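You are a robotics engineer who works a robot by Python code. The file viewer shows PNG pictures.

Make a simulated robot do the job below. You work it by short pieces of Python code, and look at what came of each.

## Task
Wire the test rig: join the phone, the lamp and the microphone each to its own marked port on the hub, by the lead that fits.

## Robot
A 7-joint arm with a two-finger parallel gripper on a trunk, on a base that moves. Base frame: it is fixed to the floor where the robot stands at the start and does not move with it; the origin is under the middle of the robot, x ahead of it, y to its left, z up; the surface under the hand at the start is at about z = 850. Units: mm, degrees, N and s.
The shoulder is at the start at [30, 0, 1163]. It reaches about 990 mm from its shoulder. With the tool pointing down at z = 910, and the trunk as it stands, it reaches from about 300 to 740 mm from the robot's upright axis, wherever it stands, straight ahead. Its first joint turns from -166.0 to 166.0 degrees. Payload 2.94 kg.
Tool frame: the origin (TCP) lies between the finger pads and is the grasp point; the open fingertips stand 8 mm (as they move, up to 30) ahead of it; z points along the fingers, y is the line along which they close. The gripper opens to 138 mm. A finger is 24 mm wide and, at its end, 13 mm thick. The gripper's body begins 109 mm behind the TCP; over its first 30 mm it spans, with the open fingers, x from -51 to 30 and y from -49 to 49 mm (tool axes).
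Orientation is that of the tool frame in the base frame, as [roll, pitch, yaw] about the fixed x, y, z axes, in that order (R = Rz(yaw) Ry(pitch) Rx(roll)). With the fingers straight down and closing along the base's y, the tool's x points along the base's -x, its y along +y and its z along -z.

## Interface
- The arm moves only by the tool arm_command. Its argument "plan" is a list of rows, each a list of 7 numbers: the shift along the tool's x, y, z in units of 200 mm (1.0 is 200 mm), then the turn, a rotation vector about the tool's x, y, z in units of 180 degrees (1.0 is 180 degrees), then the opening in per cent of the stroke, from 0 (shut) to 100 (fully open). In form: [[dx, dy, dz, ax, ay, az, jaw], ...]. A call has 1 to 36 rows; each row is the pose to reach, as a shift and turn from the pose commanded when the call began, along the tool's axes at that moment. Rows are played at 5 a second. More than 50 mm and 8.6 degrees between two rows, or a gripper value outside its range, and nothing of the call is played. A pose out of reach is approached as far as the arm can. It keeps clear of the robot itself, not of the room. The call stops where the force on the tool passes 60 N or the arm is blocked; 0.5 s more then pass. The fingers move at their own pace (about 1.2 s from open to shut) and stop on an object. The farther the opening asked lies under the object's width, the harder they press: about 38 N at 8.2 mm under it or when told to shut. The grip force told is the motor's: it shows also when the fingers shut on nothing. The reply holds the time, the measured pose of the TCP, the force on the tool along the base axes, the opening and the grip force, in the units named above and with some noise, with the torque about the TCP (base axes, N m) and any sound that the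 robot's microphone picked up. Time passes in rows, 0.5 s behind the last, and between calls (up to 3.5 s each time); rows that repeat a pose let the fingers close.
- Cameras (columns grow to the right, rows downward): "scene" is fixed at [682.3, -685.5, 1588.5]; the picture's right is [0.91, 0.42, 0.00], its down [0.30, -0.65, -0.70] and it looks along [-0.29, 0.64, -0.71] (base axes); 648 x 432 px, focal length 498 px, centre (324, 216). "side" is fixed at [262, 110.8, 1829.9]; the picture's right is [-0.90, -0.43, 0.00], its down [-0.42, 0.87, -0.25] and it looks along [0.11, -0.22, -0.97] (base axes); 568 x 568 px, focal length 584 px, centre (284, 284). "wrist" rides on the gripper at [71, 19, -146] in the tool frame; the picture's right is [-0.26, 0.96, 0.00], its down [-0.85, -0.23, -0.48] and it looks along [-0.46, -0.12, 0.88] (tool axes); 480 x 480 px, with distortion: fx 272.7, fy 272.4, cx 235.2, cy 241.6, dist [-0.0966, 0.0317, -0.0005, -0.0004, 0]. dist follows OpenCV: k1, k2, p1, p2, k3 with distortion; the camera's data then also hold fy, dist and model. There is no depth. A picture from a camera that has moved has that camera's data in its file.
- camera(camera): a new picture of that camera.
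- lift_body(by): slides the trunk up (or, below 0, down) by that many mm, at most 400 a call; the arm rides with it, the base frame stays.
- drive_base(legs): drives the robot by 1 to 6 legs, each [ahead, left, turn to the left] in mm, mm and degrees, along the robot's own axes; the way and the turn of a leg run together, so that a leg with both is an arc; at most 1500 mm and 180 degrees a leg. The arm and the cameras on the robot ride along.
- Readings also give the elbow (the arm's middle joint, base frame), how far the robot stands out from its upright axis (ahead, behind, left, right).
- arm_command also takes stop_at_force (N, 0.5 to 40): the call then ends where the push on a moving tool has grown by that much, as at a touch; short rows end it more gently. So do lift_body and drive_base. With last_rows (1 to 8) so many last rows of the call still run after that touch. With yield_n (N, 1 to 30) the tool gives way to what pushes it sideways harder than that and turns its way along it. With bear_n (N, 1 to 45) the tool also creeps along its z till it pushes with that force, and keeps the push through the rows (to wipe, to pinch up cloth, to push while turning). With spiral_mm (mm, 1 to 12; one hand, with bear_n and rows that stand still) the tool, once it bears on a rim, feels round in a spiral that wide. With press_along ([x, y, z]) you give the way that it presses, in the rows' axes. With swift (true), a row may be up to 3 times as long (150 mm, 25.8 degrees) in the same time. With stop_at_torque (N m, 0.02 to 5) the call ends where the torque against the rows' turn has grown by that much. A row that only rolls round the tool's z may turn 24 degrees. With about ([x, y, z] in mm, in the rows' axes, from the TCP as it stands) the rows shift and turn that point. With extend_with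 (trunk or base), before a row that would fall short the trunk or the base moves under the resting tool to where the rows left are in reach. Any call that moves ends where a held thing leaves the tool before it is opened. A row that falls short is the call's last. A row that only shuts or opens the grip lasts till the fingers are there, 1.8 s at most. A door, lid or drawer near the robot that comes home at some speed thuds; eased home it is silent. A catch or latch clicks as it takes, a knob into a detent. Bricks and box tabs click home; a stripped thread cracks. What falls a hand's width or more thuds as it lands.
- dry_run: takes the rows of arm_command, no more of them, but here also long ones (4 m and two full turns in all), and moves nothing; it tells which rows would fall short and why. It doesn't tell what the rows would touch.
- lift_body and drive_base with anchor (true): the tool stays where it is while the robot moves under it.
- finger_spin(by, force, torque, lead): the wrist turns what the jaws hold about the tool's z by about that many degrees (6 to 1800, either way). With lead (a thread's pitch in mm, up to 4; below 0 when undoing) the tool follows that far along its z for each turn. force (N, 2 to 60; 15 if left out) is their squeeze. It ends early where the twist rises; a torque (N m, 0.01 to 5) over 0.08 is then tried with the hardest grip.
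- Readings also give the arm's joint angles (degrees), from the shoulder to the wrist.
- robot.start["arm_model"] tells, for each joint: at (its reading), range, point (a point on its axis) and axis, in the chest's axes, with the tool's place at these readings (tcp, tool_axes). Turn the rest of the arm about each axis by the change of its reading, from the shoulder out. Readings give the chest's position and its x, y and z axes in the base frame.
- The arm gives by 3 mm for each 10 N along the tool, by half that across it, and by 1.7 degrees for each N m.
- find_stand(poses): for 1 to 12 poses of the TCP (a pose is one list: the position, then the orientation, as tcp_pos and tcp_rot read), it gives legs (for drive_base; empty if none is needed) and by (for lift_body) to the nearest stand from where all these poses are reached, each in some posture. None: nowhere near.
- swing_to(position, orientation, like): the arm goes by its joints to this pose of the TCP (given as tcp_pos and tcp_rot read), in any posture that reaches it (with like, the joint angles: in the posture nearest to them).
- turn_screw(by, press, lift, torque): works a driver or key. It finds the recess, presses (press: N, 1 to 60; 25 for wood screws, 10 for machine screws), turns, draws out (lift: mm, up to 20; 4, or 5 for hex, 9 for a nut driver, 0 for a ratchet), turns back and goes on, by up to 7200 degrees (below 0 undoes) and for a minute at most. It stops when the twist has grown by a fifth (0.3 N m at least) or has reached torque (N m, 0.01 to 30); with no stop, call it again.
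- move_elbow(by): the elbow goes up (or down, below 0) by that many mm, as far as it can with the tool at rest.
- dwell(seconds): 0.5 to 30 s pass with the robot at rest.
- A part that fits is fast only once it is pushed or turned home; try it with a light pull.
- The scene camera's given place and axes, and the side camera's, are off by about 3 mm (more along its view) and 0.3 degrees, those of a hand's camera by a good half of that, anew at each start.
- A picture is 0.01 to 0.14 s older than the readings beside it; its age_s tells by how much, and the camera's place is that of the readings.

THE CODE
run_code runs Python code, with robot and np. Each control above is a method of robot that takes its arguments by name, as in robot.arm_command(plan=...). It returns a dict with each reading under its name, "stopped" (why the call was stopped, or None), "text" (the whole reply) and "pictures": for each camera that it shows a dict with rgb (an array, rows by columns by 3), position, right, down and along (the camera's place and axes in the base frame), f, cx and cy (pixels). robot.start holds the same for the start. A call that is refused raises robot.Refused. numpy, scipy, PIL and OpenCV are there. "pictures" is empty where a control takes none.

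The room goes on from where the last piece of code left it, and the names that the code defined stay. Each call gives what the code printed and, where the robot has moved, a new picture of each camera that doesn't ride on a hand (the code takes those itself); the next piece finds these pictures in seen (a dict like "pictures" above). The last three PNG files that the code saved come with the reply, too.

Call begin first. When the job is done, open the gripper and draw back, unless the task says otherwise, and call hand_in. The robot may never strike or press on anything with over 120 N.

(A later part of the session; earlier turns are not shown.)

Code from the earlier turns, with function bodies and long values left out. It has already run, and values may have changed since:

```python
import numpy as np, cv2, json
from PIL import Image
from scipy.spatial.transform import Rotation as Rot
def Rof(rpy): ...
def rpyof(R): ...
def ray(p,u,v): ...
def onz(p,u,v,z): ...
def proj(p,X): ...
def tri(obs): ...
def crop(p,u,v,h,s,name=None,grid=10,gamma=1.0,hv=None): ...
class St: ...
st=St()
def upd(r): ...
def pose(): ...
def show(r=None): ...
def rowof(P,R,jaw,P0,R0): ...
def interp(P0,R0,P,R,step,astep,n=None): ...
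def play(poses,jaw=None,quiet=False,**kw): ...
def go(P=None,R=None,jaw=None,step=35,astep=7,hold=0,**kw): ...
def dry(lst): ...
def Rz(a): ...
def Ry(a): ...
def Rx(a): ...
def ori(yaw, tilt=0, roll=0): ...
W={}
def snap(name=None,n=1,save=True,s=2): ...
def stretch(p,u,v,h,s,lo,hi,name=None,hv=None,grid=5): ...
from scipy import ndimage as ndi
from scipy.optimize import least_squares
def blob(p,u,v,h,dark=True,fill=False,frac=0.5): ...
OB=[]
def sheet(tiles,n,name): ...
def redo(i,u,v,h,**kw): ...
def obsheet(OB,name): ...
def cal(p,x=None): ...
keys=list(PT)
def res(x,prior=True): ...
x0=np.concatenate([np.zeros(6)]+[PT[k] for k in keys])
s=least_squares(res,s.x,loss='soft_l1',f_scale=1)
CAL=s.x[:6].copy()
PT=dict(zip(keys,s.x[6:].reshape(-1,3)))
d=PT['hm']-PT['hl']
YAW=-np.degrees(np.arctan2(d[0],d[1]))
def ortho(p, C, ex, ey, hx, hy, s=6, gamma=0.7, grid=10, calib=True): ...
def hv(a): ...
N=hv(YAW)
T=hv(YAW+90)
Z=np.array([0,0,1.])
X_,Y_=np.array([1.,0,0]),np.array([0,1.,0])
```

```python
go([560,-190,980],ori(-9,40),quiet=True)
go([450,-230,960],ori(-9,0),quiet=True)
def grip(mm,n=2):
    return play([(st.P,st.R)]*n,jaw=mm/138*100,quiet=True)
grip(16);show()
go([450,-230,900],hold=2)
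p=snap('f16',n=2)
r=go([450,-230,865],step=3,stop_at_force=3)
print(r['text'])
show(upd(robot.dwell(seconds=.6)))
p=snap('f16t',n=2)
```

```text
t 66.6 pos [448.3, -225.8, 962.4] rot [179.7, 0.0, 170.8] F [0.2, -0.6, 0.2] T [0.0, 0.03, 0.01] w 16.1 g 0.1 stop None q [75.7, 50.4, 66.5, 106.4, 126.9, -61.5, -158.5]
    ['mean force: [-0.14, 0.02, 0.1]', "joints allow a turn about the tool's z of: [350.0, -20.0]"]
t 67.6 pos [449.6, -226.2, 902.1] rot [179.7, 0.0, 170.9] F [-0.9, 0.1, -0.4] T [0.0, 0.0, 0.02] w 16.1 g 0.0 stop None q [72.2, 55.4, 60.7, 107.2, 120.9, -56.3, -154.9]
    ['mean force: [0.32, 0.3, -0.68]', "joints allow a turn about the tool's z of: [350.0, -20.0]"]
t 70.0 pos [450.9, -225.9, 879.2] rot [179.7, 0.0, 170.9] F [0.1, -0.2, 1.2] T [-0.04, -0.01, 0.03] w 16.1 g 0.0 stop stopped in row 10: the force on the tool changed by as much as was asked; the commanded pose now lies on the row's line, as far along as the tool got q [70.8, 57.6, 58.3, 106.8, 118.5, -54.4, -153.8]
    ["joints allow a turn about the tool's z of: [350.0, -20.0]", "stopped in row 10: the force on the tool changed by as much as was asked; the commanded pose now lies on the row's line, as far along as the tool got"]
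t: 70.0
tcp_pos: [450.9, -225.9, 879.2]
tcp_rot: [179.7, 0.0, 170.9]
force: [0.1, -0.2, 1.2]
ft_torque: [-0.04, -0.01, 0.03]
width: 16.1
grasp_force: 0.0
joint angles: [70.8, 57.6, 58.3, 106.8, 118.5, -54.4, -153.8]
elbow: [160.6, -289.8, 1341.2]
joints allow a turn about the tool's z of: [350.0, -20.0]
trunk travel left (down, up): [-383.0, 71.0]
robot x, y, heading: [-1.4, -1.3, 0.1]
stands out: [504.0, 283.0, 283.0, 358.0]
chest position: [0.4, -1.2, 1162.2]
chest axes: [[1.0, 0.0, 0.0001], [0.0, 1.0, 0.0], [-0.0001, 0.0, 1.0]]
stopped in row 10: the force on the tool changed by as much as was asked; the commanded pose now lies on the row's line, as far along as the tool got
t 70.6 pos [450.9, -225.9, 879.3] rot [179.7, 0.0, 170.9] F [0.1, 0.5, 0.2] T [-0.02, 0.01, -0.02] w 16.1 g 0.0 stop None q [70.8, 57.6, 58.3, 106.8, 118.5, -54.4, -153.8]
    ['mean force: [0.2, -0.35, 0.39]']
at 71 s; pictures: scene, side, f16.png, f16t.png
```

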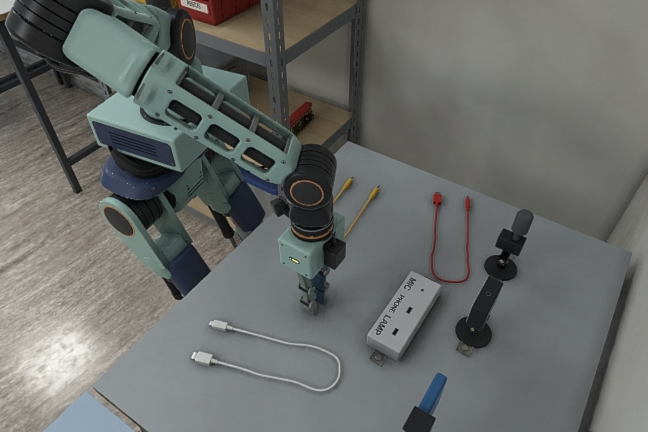

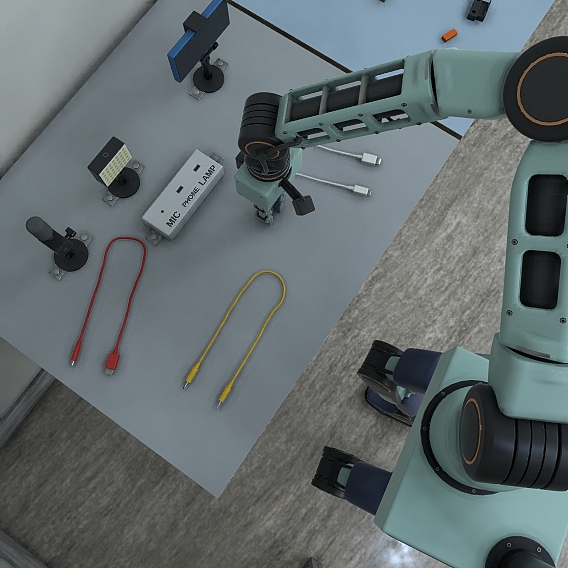

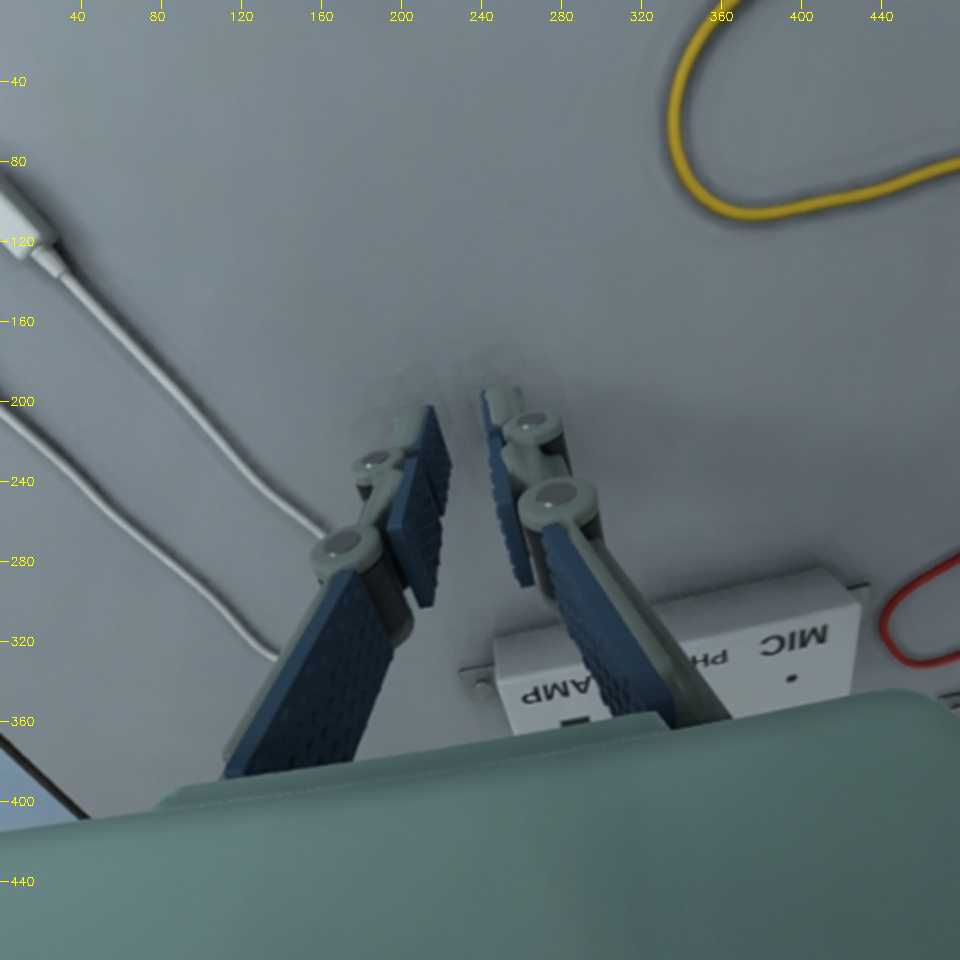

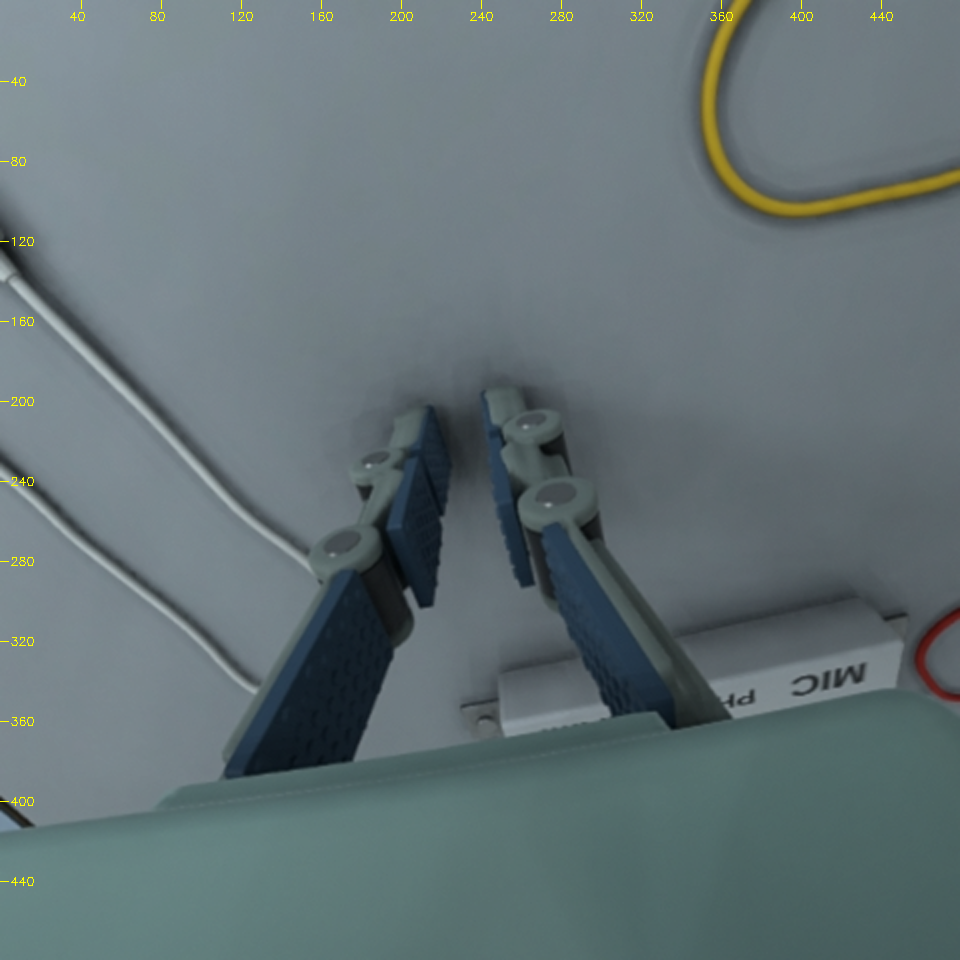

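```python
def sync(): st.P,st.R=pose()
def settle(P,R,tol=0.4,n=3,quiet=False):
    P=np.array(P,float)
    for i in range(n):
        Pm,Rm=pose()
        if np.linalg.norm(Pm-P)<tol and np.degrees(Rot.from_matrix(Rm.T@R).magnitude())<0.25: break
        sync(); go(P,R,hold=2,quiet=True)
    sync()
    if not quiet: show()
go([450,-230,900],quiet=True)
def toolview(p,C,ex,ey,hx,hy,s=6,**kw):
    return ortho(p,p['P']+p['R']@np.array(C,float),p['R']@np.array(ex,float),p['R']@np.array(ey,float),hx,hy,s,**kw)
sheet([toolview(W['w2'],[0,-69,0],[1,0,0],[0,0,-1],30,45,8),toolview(W['w2'],[0,69,0],[1,0,0],[0,0,-1],30,45,8),toolview(W['f16'],[0,-8,0],[1,0,0],[0,0,-1],30,45,8),toolview(W['f16'],[11,0,0],[0,1,0],[0,0,-1],30,45,8)],4,'a.png')
```

```text
at 71 s; pictures: scene, side, a.png
```

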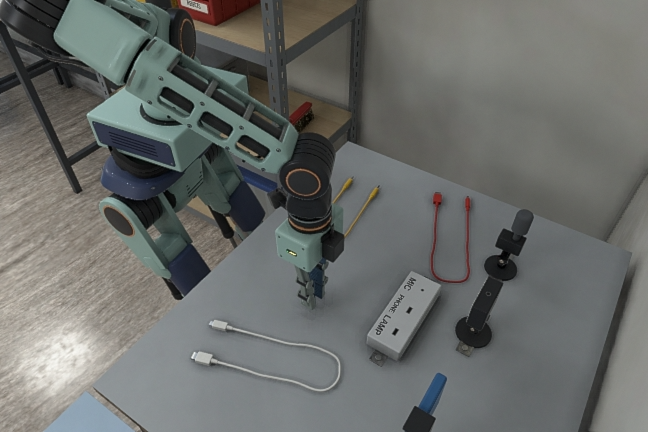

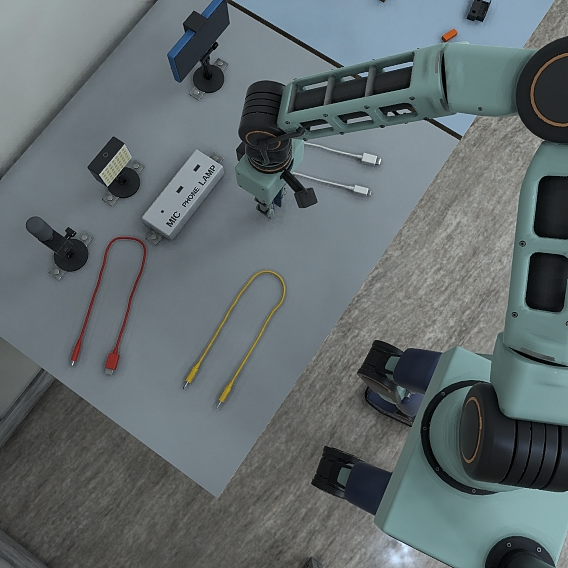

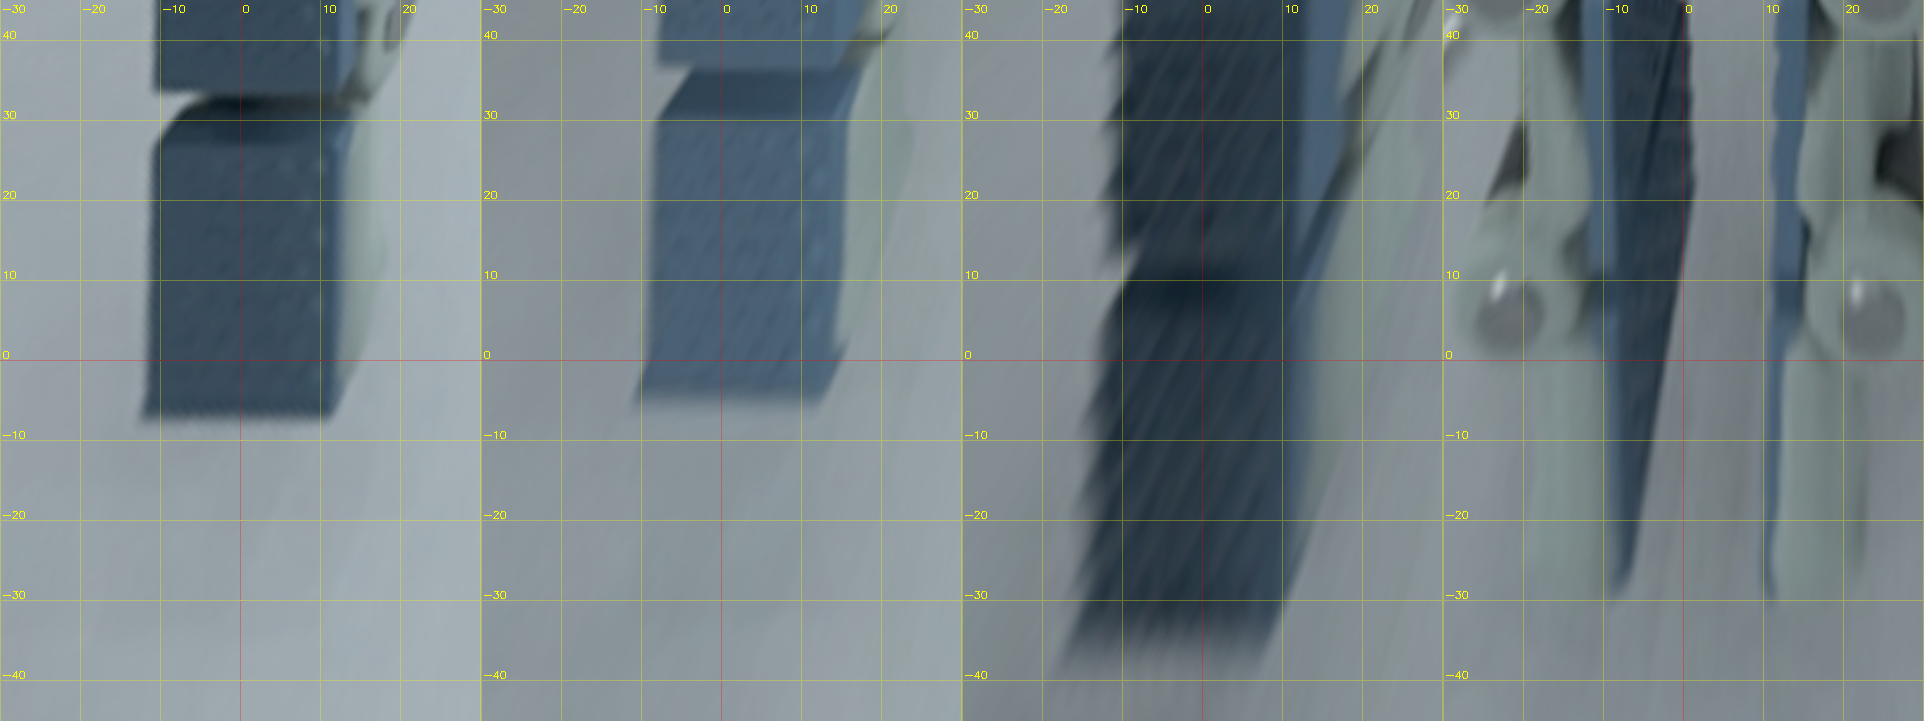

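```python
AM=robot.start['arm_model']
Q0=np.array(AM['at']);PTS=np.array(AM['point']);AX=np.array(AM['axis']);AX/=np.linalg.norm(AX,axis=1)[:,None];RNG=np.array(AM['range'])
TCP0=np.array(AM['tcp']);TA=np.array(AM['tool_axes']).T
def fk(q,chest=None,allp=False):
    R=np.eye(3);t=np.zeros(3);ps=[]
    for i in range(7):
        ps.append(R@PTS[i]+t)
        Ri=Rot.from_rotvec(AX[i]*np.radians(q[i]-Q0[i])).as_matrix()
        t=t+R@(PTS[i]-Ri@PTS[i]);R=R@Ri
    c=np.array(st.r['chest position']) if chest is None else chest
    if allp: return np.array(ps+[R@TCP0+t])+c
    return R@TCP0+t+c,R@TA
def ik(P,R,q0,w=0.02,chest=None):
    def f(q):
        p,r=fk(q,chest)
        return np.concatenate([p-P,np.degrees(Rot.from_matrix(r.T@R).as_rotvec())*4,w*(q-q0)])
    s=least_squares(f,np.clip(q0,RNG[:,0]+1,RNG[:,1]-1),bounds=(RNG[:,0],RNG[:,1]))
    return s.x,np.linalg.norm(s.fun[:6])
print(fk(st.r['joint angles'])[0],st.r['tcp_pos'])
qn=np.array([0,40,0,90,0,50,0.])
for nm,P,R in [('redA grasp',[577,119,880],ori(-76.2,-45)),('hubL',[600,-236,915],ori(-8.9,45)),('barrel grasp',[638,135,880],ori(-76,-45)),('lamp',[695,-160,995],ori(-8.9,45)),('wA grasp',[345,-396,880],ori(9,-45)),('hubP',[590,-184,915],ori(-8.9,45)),('wC grasp',[335,-332,880],ori(9,-45)),('phone',[694,-318,992],ori(81.1,-45)),('y2',[444,80,880],ori(-93,-45)),('mic',[682,4,948],ori(171.1,-45)),('mic under',[682,4,948],ori(-8.9,45))]:
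    q,e=ik(np.array(P,float),R,qn);print(nm,q.round(),round(e,2),'elbow',fk(q,allp=True)[3].round(),'wrist',fk(q,allp=True)[5].round())
```

```text
[ 450.85 -230.98  898.14] [449.8, -230.4, 898.1]
redA grasp [11. 62.  8. 76. 38. 66. 47.] 0.01 elbow [ 358.  -63. 1303.] wrist [ 623.  -68. 1072.]
hubL [ 39.  41.  13. 116. -24. -20.   2.] 0.02 elbow [ 238. -162. 1411.] wrist [ 410. -206. 1107.]
barrel grasp [ 9. 71. 10. 55. 34. 74. 56.] 0.02 elbow [ 379.  -51. 1246.] wrist [ 685.  -52. 1072.]
lamp [ 22.  36.   9. 104.  -6.  -5.  -2.] 0.01 elbow [ 256.  -87. 1432.] wrist [ 505. -130. 1187.]
wA grasp [ 28.  66. -14.  67. -19.  81. -38.] 0.01 elbow [ 328. -170. 1279.] wrist [ 535. -366. 1072.]
hubP [ 28.  38.   6. 122. -17. -25.   3.] 0.02 elbow [ 252. -115. 1424.] wrist [ 400. -154. 1107.]
wC grasp [ 23.  60. -13.  81. -18.  76. -32.] 0.01 elbow [ 330. -137. 1314.] wrist [ 525. -302. 1072.]
phone [  7.  75. -15.  29. -31.  78. -85.] 0.07 elbow [ 383.  -52. 1226.] wrist [ 724. -128. 1184.]
y2 [ 21.  45.   7. 117.  58.  48.  26.] 0.01 elbow [ 291.  -99. 1393.] wrist [ 434. -112. 1072.]
mic [  11.   40.   19.  110. -130.   23.  -48.] 0.04 elbow [ 286.  -39. 1416.] wrist [ 492.   34. 1140.]
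mic under [-16.  40. -15. 110.  14. -13.   3.] 0.01 elbow [ 278.   61. 1418.] wrist [ 492.   34. 1140.]
at 71 s; pictures: none, as the robot has not moved
```

```python
sync()
go([430,-180,1120],quiet=True)
def swing(P,R,like):
    q,e=ik(np.array(P,float),R,np.array(like,float))
    r=upd(robot.swing_to(position=list(map(float,P)),orientation=list(map(float,rpyof(R))),like=list(map(float,q))));sync();show()
swing([450,-60,1120],ori(-30,0),qn)
grip(34)
go([520,60,1050],ori(-76.2,-35),quiet=True)
go([579,112,925],ori(-76.2,-45),hold=2,quiet=True)
settle([579,112,915],ori(-76.2,-45))
p=snap('ra1',n=3)
def plugview(p,C,head,name=None,hx=35,hy=22,s=10):
    im=ortho(p,C,hv(head),hv(head+90),hx,hy,s,grid=5)
    if name: Image.fromarray(im).save(name)
    return im
sheet([plugview(W[w],[575.4,126.3,858],103.8) for w in ('r1','ra1')],1,'a.png')
```

```text
t 78.7 pos [450.9, -59.7, 1120.2] rot [180.0, 0.1, 150.0] F [0.2, -0.7, -0.5] T [0.0, 0.03, 0.01] w 16.1 g 0.1 stop None q [4.7, 9.6, -3.8, 106.0, 0.7, 64.3, 21.1]
t 85.4 pos [578.0, 111.8, 913.6] rot [-179.9, -45.1, 103.4] F [-0.6, 0.1, 0.9] T [0.0, -0.03, -0.02] w 34.1 g 0.1 stop None q [7.8, 57.8, 1.0, 76.3, 43.5, 71.5, 45.4]
    ['mean force: [0.15, -0.11, 0.46]', "joints allow a turn about the tool's z of: [130.0, -270.0]"]
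at 85 s; pictures: scene, side, ra1.png, a.png
```

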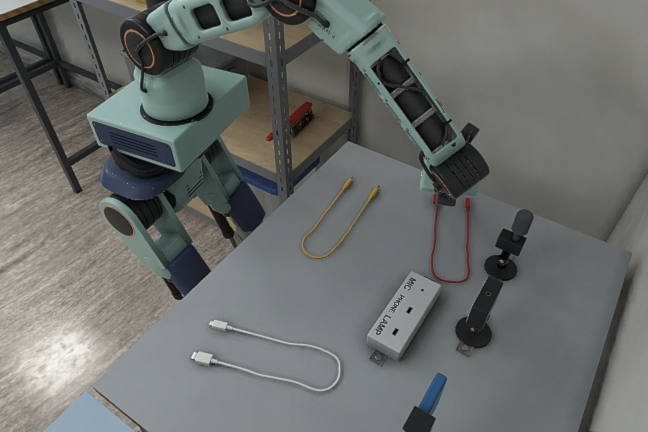

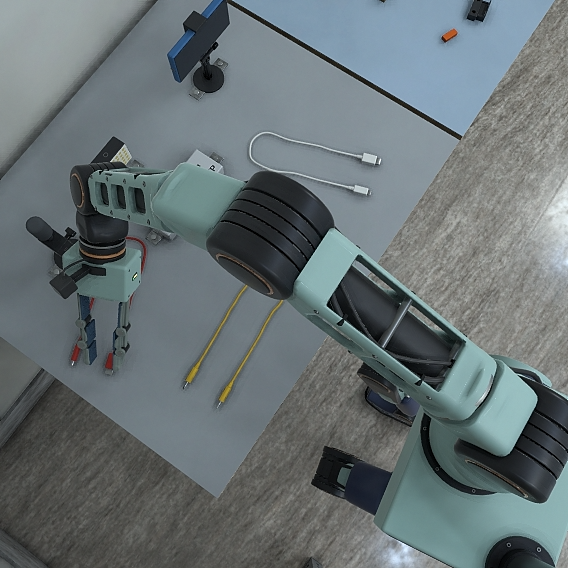

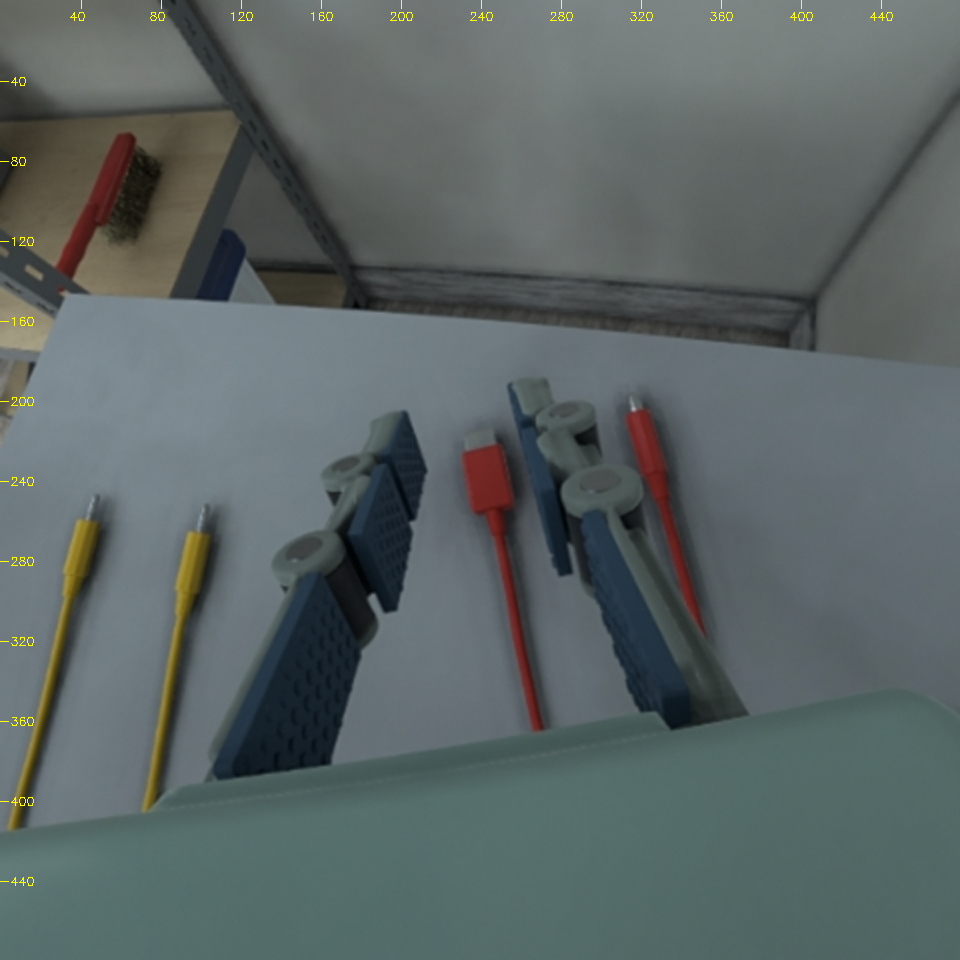

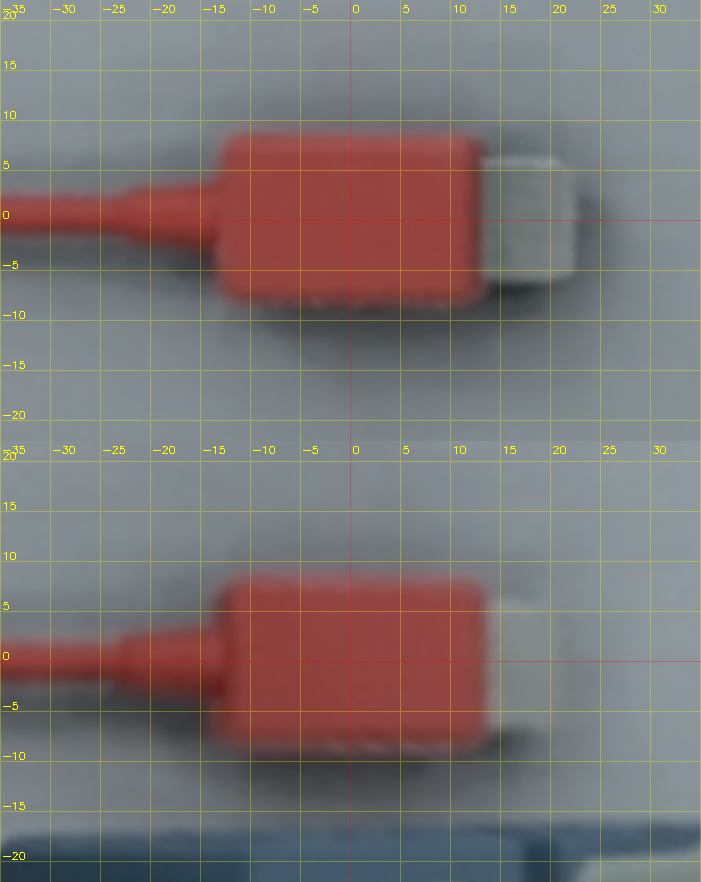

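```python
sync();P0=st.P.copy()
for d in [(0,0,0),(0,0,.5),(0,0,1),(0,0,2),(0,0,1),(0,0,0),(1,0,0),(2,0,0),(0,0,0),(0,1,0),(0,2,0),(0,0,0)]:
    go(P0+d,hold=2,quiet=True); print(d,pose()[0]-P0,st.r['tcp_rot'],st.r['chest position'])
```

```text
(0, 0, 0) [ 0.1 -0.1  0. ] [-179.9, -45.1, 103.4] [0.4, -1.2, 1161.9]
(0, 0, 0.5) [ 0.  -0.1  0. ] [-179.9, -45.1, 103.4] [0.4, -1.2, 1161.9]
(0, 0, 1) [-0.3  0.4  2.4] [-179.9, -45.1, 103.4] [0.4, -1.2, 1161.9]
(0, 0, 2) [0.8 1.6 2.6] [-179.9, -45.1, 103.4] [0.4, -1.2, 1161.9]
(0, 0, 1) [-1.2  2.2  0.5] [-179.9, -45.1, 103.4] [0.4, -1.2, 1161.9]
(0, 0, 0) [0.1 2.5 1. ] [-179.9, -45.1, 103.4] [0.4, -1.2, 1161.9]
(1, 0, 0) [2.5 0.1 2. ] [-179.9, -45.1, 103.4] [0.4, -1.2, 1161.9]
(2, 0, 0) [2.1 3.4 1.1] [-179.9, -45.1, 103.4] [0.4, -1.2, 1161.9]
(0, 0, 0) [0.5 1.3 1.5] [-179.9, -45.1, 103.4] [0.4, -1.2, 1161.9]
(0, 1, 0) [-0.7  2.1  0.2] [-179.9, -45.1, 103.4] [0.4, -1.2, 1161.9]
(0, 2, 0) [-0.5  3.3 -0.2] [-179.9, -45.1, 103.4] [0.4, -1.2, 1161.9]
(0, 0, 0) [0.9 0.7 0.4] [-179.9, -45.1, 103.4] [0.4, -1.2, 1161.9]
at 94 s; pictures: scene, side
```

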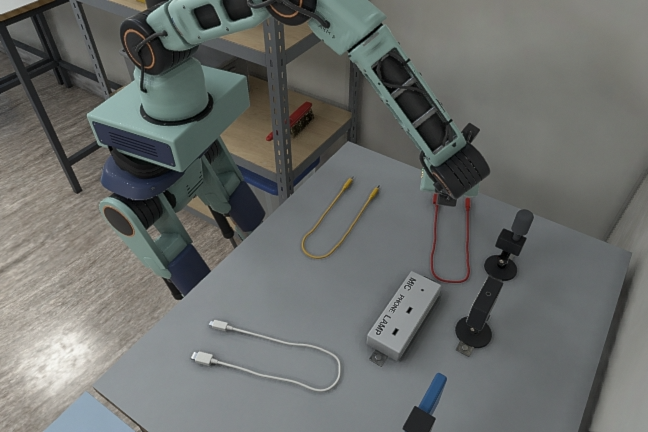

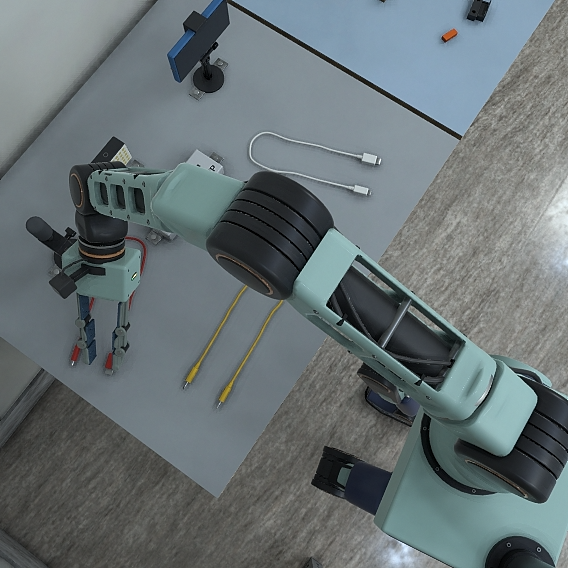

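```python
def redc(p):
    im=ortho(p,[575.4,126.3,858],X_,Y_,16,14,8,gamma=1,grid=0).astype(float)
    m=np.clip((im[...,0]-im[...,1])/40,0,1); cy,cx=ndi.center_of_mass(m); return np.array([cx/8-16,14-cy/8])
print('tiny steps')
for i in range(1,9):
    go(P0+[0,0,0.3*i],hold=1,quiet=True); print(round(.3*i,1),pose()[0]-P0,redc(snap()))
print('guarded')
for d in [(0,0,0),(0,0,2),(0,0,4),(0,0,2),(0,0,0),(2,0,0),(0,0,0)]:
    go(P0+d,hold=1,quiet=True,stop_at_force=10); print(d,pose()[0]-P0-d,redc(snap()))
```

```text
tiny steps
0.3 [2.5 0.7 0.2] [ 0.1  -1.08]
0.6 [0.5 2.5 1.3] [ 0.45 -0.48]
0.9 [-1.8  1.1  2.2] [ 0.44 -0.69]
1.2 [-1.7  1.1  2.1] [ 0.38 -0.74]
1.5 [1.5 0.8 2. ] [-0.78 -1.67]
1.8 [1.3 0.8 1.9] [-0.83 -1.65]
2.1 [1.3 0.8 1.9] [-0.85 -1.71]
2.4 [-0.4  1.5  4. ] [-0.51 -0.75]
guarded
(0, 0, 0) [0.  1.9 0.1] [-0.15 -0.94]
(0, 0, 2) [-0.4  1.3  1.5] [ 0.32 -0.65]
(0, 0, 4) [1.3 1.2 0.8] [ 0.42 -0.37]
(0, 0, 2) [-0.7  1.7 -1.2] [-0.47 -0.95]
(0, 0, 0) [-0.2 -0.1 -0.3] [-0.58 -0.72]
(2, 0, 0) [-0.5  0.9  0.4] [-0.61  0.01]
(0, 0, 0) [-0.3 -0.1  0.1] [-0.71 -1.27]
at 102 s; pictures: scene, side
```

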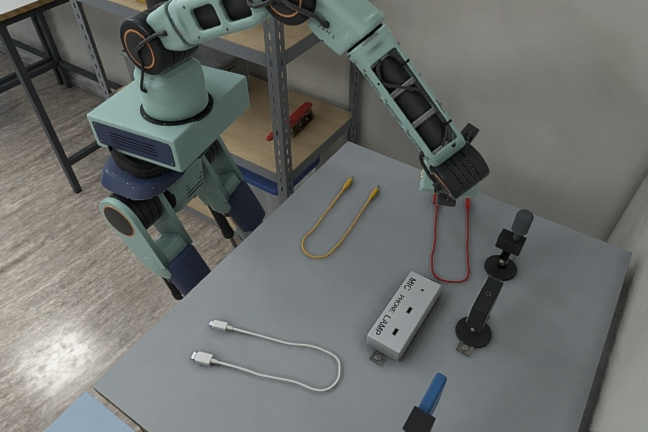

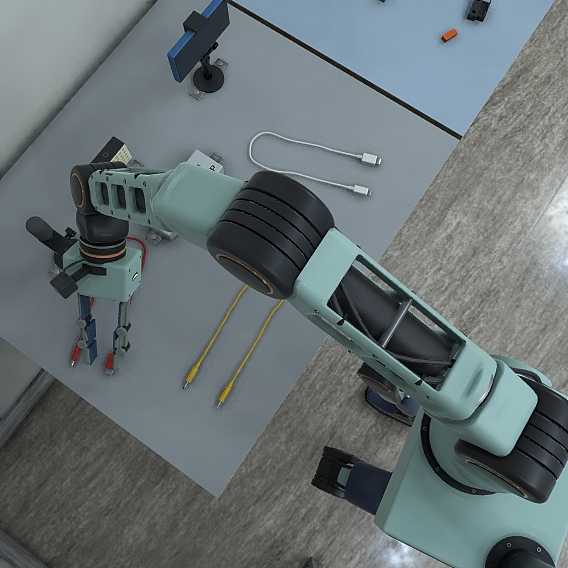

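```python
st.P=st.P+np.array([0.1,1.1,0.4]); 
def play(poses,jaw=None,quiet=False,**kw):
    if jaw is not None: st.jaw=jaw
    r=None
    for i in range(0,len(poses),36):
        ch=poses[i:i+36];Ps=st.P.copy()
        r=upd(robot.arm_command(plan=[rowof(P,R,st.jaw,st.P,st.R) for P,R in ch],**kw))
        Pm,Rm=pose()
        st.P,st.R=np.array(ch[-1][0],float),ch[-1][1]
        bad=np.linalg.norm(Pm-st.P)>8 or 'out of reach' in r['text']
        if r['stopped'] and 'stop_at_force' in kw and 'lies on the row' in r['text'] and np.linalg.norm(st.P-Ps)>0.1 and 'last_rows' not in kw:
            d=(st.P-Ps)/np.linalg.norm(st.P-Ps); st.P=Ps+d*((Pm-Ps)@d); break
        if r['stopped'] or bad or 'bear_n' in kw or 'yield_n' in kw:
            st.P,st.R=Pm,Rm
            if bad and not r['stopped'] and not kw: print('FELL SHORT'); quiet=False
            break
    if not quiet or (r['stopped'] and not kw): show(r)
    return r
def settle(P,R,tol=0.8,n=8,quiet=False,w=(1,1,1)):
    # moves to P; redraws the landing error until the reading is within tol; keeps the commanded pose estimate unbiased
    P=np.array(P,float); errs=[]
    go(P,R,hold=1,quiet=True)
    st.R=pose()[1]
    for i in range(n):
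        Pm,Rm=pose(); errs.append(Pm-st.P)
        if i>=2 and np.linalg.norm((Pm-P)*w)<tol: break
        b=np.sum(errs,0)/(len(errs)+0.5)
        st.P=st.P+b; errs=[e-b for e in errs]
        tgt=P.copy()
        if np.linalg.norm(tgt-st.P)<0.7: tgt=P+np.array([0,0,0.4 if st.P[2]<P[2] else -0.4])
        go(tgt,R,hold=1,quiet=True)
    if not quiet: show()
def force(s=0.8):
    r=upd(robot.dwell(seconds=s))
    return np.array(r.get('mean force',r['force']))
def touch(d,dist,F=3,step=2,quiet=False):
    r=go(st.P+np.array(d,float)*dist,step=step,stop_at_force=F,quiet=True)
    if not quiet: print('touch' if r['stopped'] else 'no touch',r['tcp_pos'],r['force'],[l for l in r['text'].split('\n') if 'sound' in l or 'hear' in l])
    return r
grip(28)
h=hv(103.8);C=np.array([575.4,126.3,0]);G=C-18.5*h
settle([G[0],G[1],886],ori(103.8-180,-45))
touch(-Z,12,2)
print(force())
p=snap('ra2',n=3,save=False)
crop(p,240,225,60,8,'a.png')
plugview(p,[575.4,126.3,858],103.8,'b.png')
print('front of body ahead of TCP',(C+13*h-pose()[0])@h,'lateral',(C-pose()[0])@hv(103.8+90))
```

```text
t 104.7 pos [579.7, 108.2, 885.3] rot [179.8, -44.6, 103.8] F [-0.5, 0.8, 0.2] T [0.01, 0.05, -0.02] w 28.0 g 0.0 stop None q [8.1, 61.0, 1.1, 74.9, 43.3, 69.9, 43.9]
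    ["joints allow a turn about the tool's z of: [140.0, -270.0]"]
touch [581.6, 109.2, 878.9] [0.5, 0.1, 0.0] []
[0.35 0.25 0.35]
front of body ahead of TCP 31.085303623441977 lateral 1.9421104108460558
at 107 s; pictures: scene, side, a.png, b.png
```

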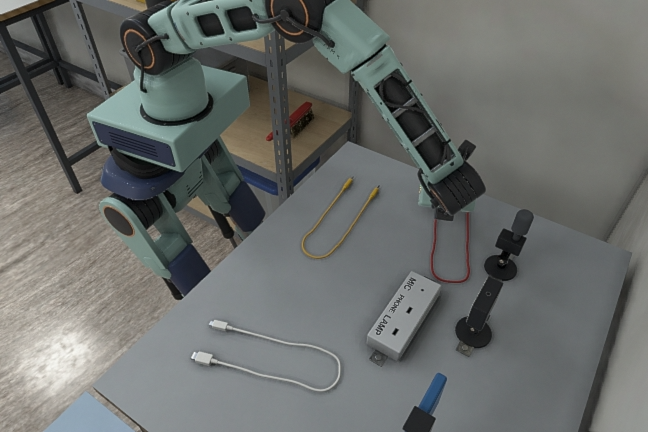

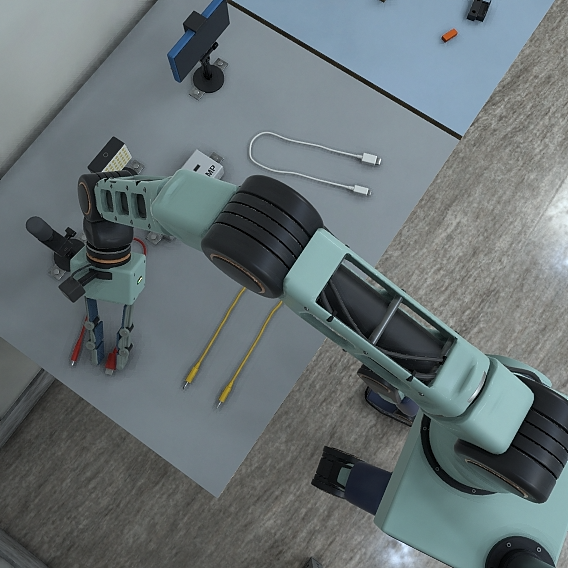

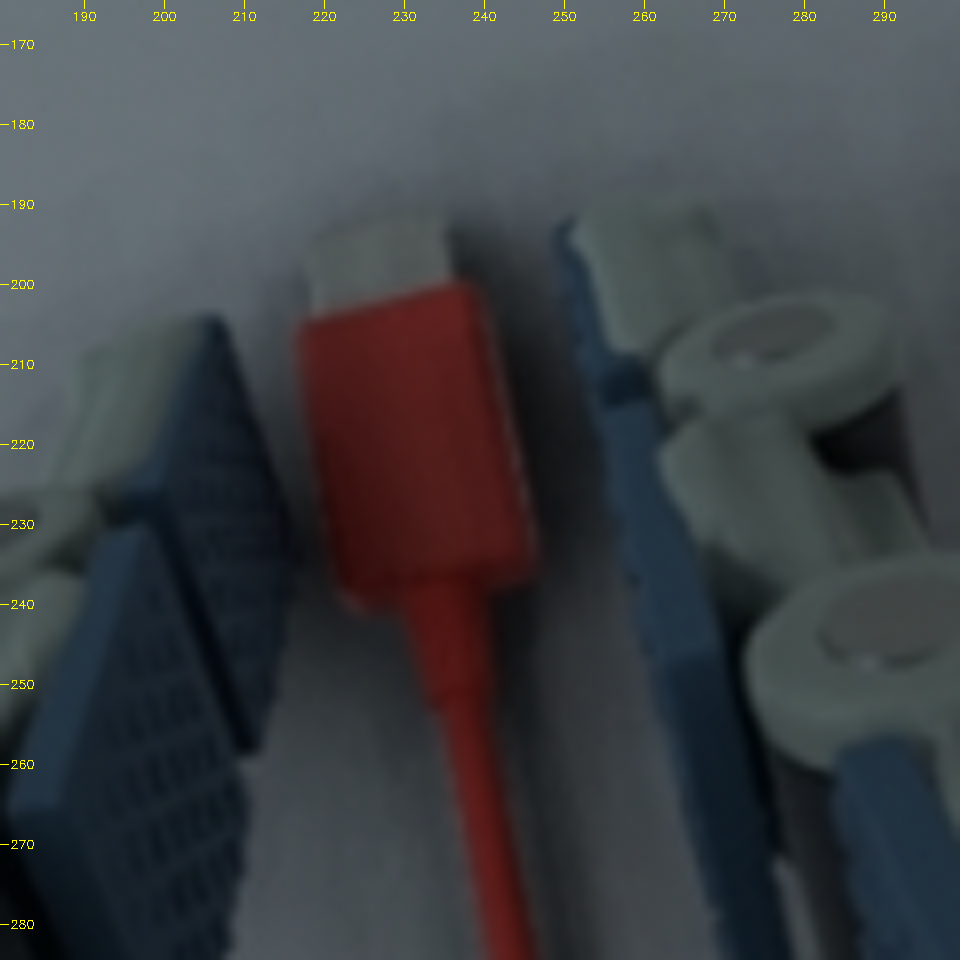

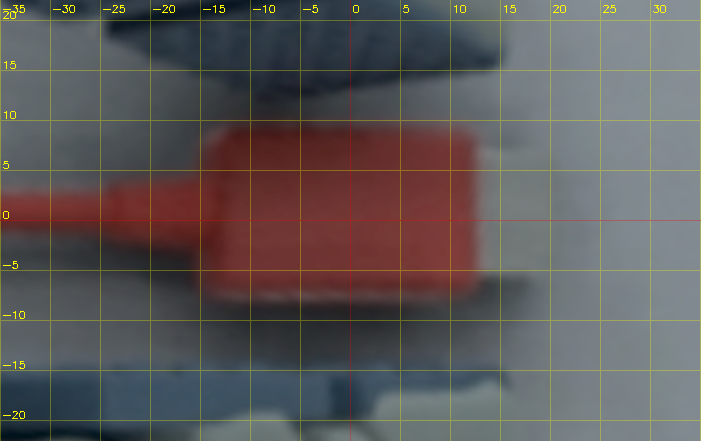

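```python
grip(18);show()
grip(0,3);show()
print(force())
p=snap('ra3',n=3,save=False)
Pg,Rg=pose()
go(st.P+[0,0,25],step=8,hold=2)
q=snap('ra4',n=3,save=False)
sheet([crop(p,235,220,45,7,None,10,.7),crop(q,235,220,45,7,None,10,.7)],2,'a.png')
def tv(p,name=None,up=-21,hx=35,hy=22,s=10,hc=20):
    # view in the plane of the plug's top, for a 45 degree camera-on-top grasp; centre hc ahead of TCP
    a=np.array([1,0,1])/2**.5;u=np.array([1,0,-1])/2**.5
    return toolview(p,a*hc+u*up,a,np.cross(u,a),hx,hy,s,grid=5)
sheet([tv(p),tv(q)],1,'b.png')
```

```text
t 107.9 pos [581.5, 109.2, 878.9] rot [179.8, -44.6, 103.8] F [-0.4, 0.8, 0.5] T [-0.01, -0.01, 0.01] w 17.7 g 0.1 stop None q [8.0, 61.9, 1.2, 74.4, 43.3, 69.6, 43.8]
    ['mean force: [-0.28, 0.3, 0.34]', "joints allow a turn about the tool's z of: [140.0, -270.0]"]
t 109.1 pos [581.6, 109.2, 878.9] rot [179.8, -44.6, 103.8] F [0.2, 0.3, 0.6] T [-0.03, 0.03, -0.01] w 17.4 g 37.7 stop None q [8.0, 61.9, 1.2, 74.4, 43.3, 69.6, 43.8]
    ['mean force: [0.11, 0.03, -0.06]', "joints allow a turn about the tool's z of: [140.0, -270.0]"]
[ 0.08  0.2  -0.3 ]
t 111.2 pos [580.1, 110.7, 904.0] rot [179.8, -44.6, 103.7] F [-0.6, -0.1, -0.6] T [0.01, 0.05, 0.02] w 17.4 g 37.8 stop None q [7.9, 59.1, 1.1, 75.4, 43.0, 70.9, 45.1]
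    ['mean force: [-0.27, 0.0, -0.22]', "joints allow a turn about the tool's z of: [130.0, -270.0]"]
at 111 s; pictures: scene, side, a.png, b.png
```

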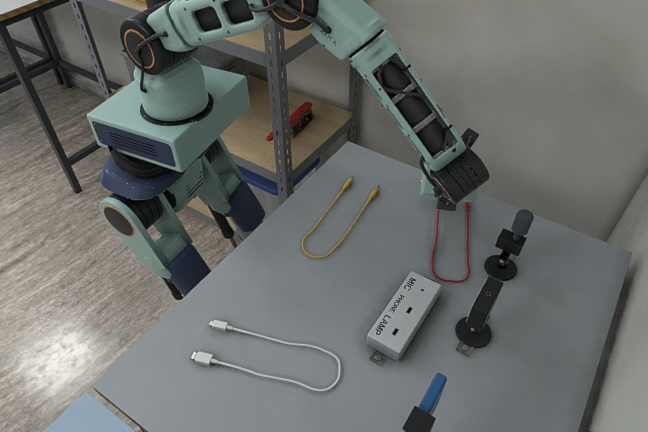

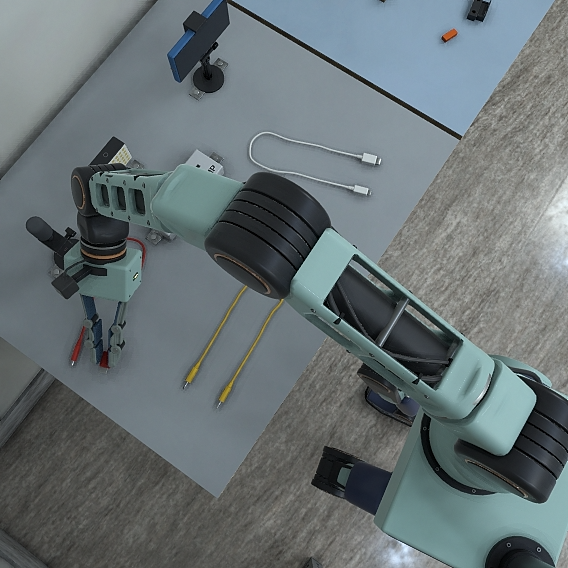

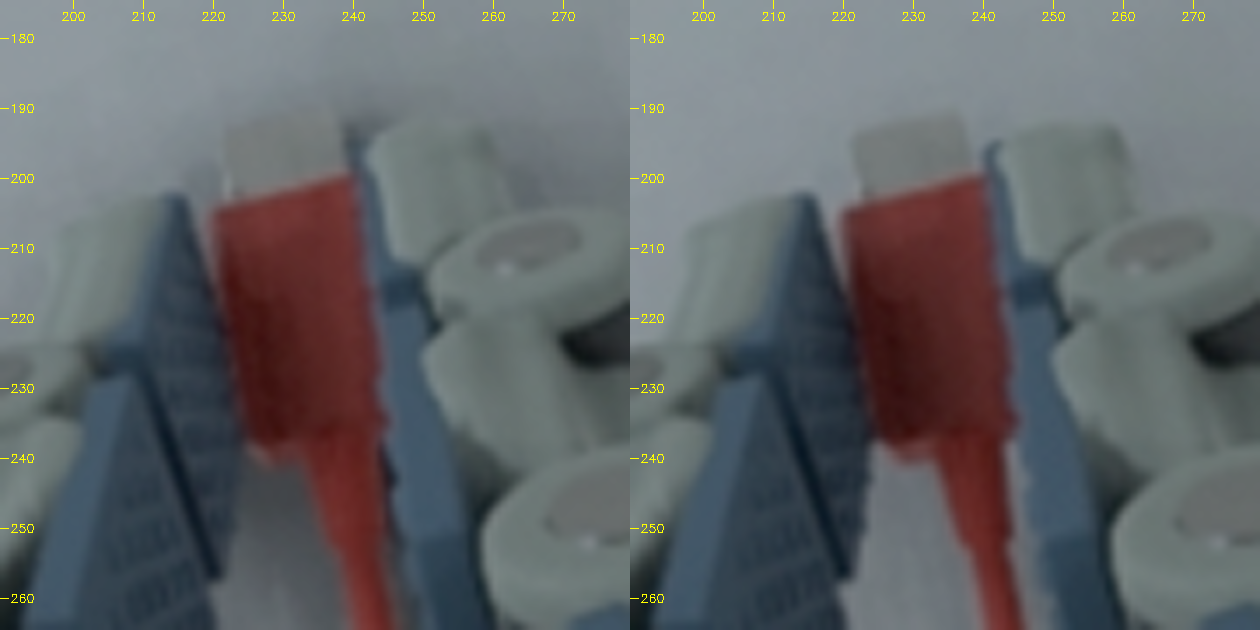

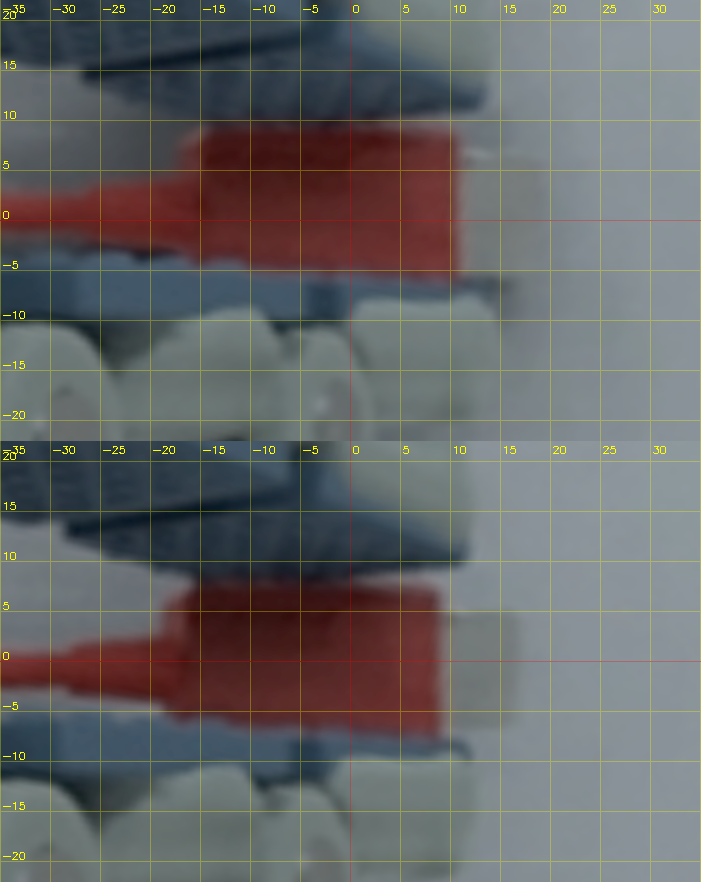

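```python
for k,p in W.items():
    C=np.stack([p['right'],p['down'],p['along']],1)
    print(k,p['R'].T@(p['position']-p['P']),Rot.from_matrix(p['R'].T@C).as_rotvec(degrees=True))
for i in range(3):
    r=robot.camera(camera='wrist');print(r['pictures']['wrist']['position'],r['text'])
    show(upd(robot.dwell(seconds=.5)));P,R=pose();print(R.T@(r['pictures']['wrist']['position']-P))
```

```text
w1 [  70.87   19.33 -146.03] [-19.77 -26.08 102.88]
w2 [  70.58   19.98 -144.14] [-19.93 -26.09 102.8 ]
h0 [  69.14   19.42 -144.94] [-19.94 -26.04 102.84]
h1 [  70.84   19.16 -144.71] [-20.04 -26.09 102.7 ]
h2 [  71.18   20.01 -143.91] [-20.05 -26.05 102.67]
y1 [  70.56   20.   -143.59] [-19.7  -26.07 102.69]
r1 [  70.99   19.86 -145.58] [-19.87 -26.15 102.71]
m1 [  71.     20.2  -144.05] [-19.97 -26.18 102.72]
m2 [  70.89   20.92 -145.05] [-19.88 -26.06 102.69]
m3 [  71.27   20.36 -145.88] [-19.98 -26.11 102.81]
m4 [  72.18   21.26 -145.02] [-20.14 -26.06 102.79]
l1 [  72.27   19.6  -143.83] [-19.96 -26.03 102.66]
p1 [  71.28   18.6  -144.82] [-19.75 -25.99 102.76]
p2 [  72.7    20.21 -144.14] [-19.83 -26.05 102.75]
p3 [  72.37   19.85 -146.19] [-19.91 -25.97 102.81]
p4 [  70.61   20.11 -146.04] [-19.89 -26.08 102.78]
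h3 [  70.97   19.75 -144.71] [-20.04 -26.02 102.73]
f16 [  70.94   21.31 -146.59] [-19.88 -26.02 102.75]
f16t [  70.5    20.45 -143.69] [-19.9  -26.01 102.67]
ra1 [  72.34   20.32 -143.91] [-19.72 -25.93 102.81]
ra2 [  71.31   18.33 -145.06] [-19.81 -25.9  102.7 ]
ra3 [  71.31   18.33 -145.06] [-19.82 -25.91 102.7 ]
ra4 [  70.34   20.32 -146.15] [-19.83 -26.08 102.76]
[ 611.8   64.3 1057.5] taken
t 111.7 pos [580.1, 110.7, 903.9] rot [179.8, -44.6, 103.8] F [-0.2, 0.4, -1.1] T [0.0, 0.0, -0.02] w 17.4 g 37.9 stop None q [8.0, 59.1, 1.2, 75.4, 43.0, 70.9, 45.1]
    ['mean force: [-0.12, 0.16, -0.23]']
[  70.38   20.23 -146.25]
[ 611.8   64.3 1057.4] taken
t 112.2 pos [580.2, 110.7, 903.9] rot [179.8, -44.6, 103.7] F [0.2, -0.4, 0.1] T [0.0, 0.04, 0.0] w 17.4 g 37.7 stop None q [8.0, 59.1, 1.2, 75.4, 43.0, 70.9, 45.1]
    ['mean force: [0.13, 0.23, -0.08]']
[  70.35   20.22 -146.13]
[ 611.8   64.3 1057.4] taken
t 112.7 pos [580.2, 110.7, 903.9] rot [179.8, -44.6, 103.8] F [-0.3, 0.0, 0.3] T [0.0, -0.01, 0.0] w 17.4 g 37.4 stop None q [8.0, 59.1, 1.2, 75.4, 43.0, 70.9, 45.1]
    ['mean force: [0.42, -0.05, -0.57]']
[  70.33   20.13 -146.16]
at 113 s; pictures: scene, side
```

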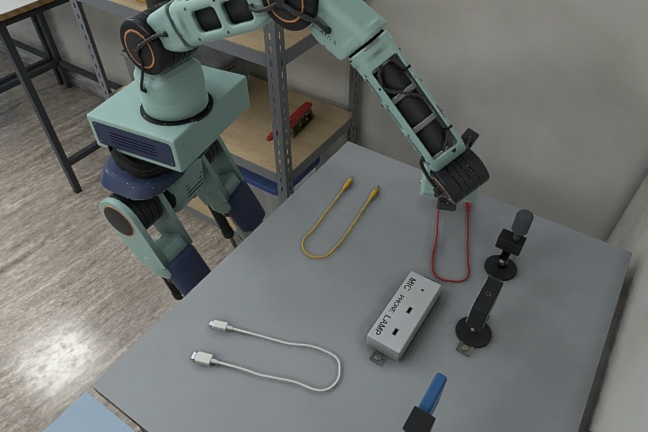

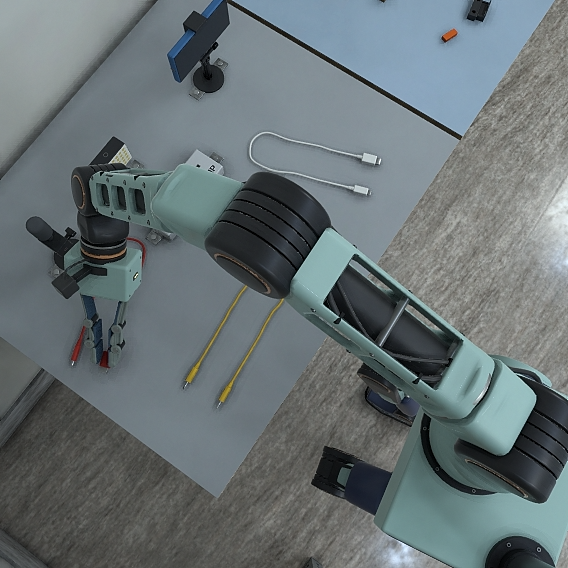

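```python
P0=st.P.copy()
u,v=proj(cal(q),[638.5,140,855]);print(u,v)
def rawc(p,u,v,h=32):
    im=p['rgb'][int(v)-h:int(v)+h,int(u)-14:int(u)+16].astype(float)
    return im[...,0]-im[...,1]
ref=None
def shift(a,b):
    w=np.eye(2,3,dtype=np.float32)
    _,w=cv2.findTransformECC(a.astype(np.float32),b.astype(np.float32),w,cv2.MOTION_TRANSLATION,(3,100,1e-6),None,3);return w[:,2]
ey=hv(13.8)
for d in [0,1,0,1,0,.3,.6,.9,1.2,0,2,0]:
    go(P0+ey*d,hold=1,quiet=True);p=snap(n=2);c=rawc(p,u,v-15)
    if ref is None: ref=c
    print(d,'px',shift(ref,c),'read',pose()[0]-P0-ey*d)
```

```text
320.9242332131001 213.19722788032306
0 px [-0. -0.] read [0.39 2.37 0.  ]
1 px [-1.76 -0.53] read [ 0.92  1.03 -0.9 ]
0 px [-0.86 -1.06] read [ 1.69  1.17 -0.3 ]
1 px [-0.48  0.88] read [-0.28  1.83  0.9 ]
0 px [-0.38  0.77] read [0.69 1.97 0.8 ]
0.3 px [-0.14  0.14] read [ 1.7   2.89 -1.8 ]
0.6 px [-1.01  0.79] read [0.9  2.22 0.3 ]
0.9 px [-0.98  0.64] read [0.61 2.15 0.2 ]
1.2 px [-2.22  0.02] read [1.52 2.38 0.4 ]
0 px [-0.7   0.05] read [0.79 2.07 0.  ]
2 px [-3.21  0.14] read [2.54 2.19 0.6 ]
0 px [-0.64 -0.61] read [1.49 0.77 0.  ]
at 119 s; pictures: scene, side
```

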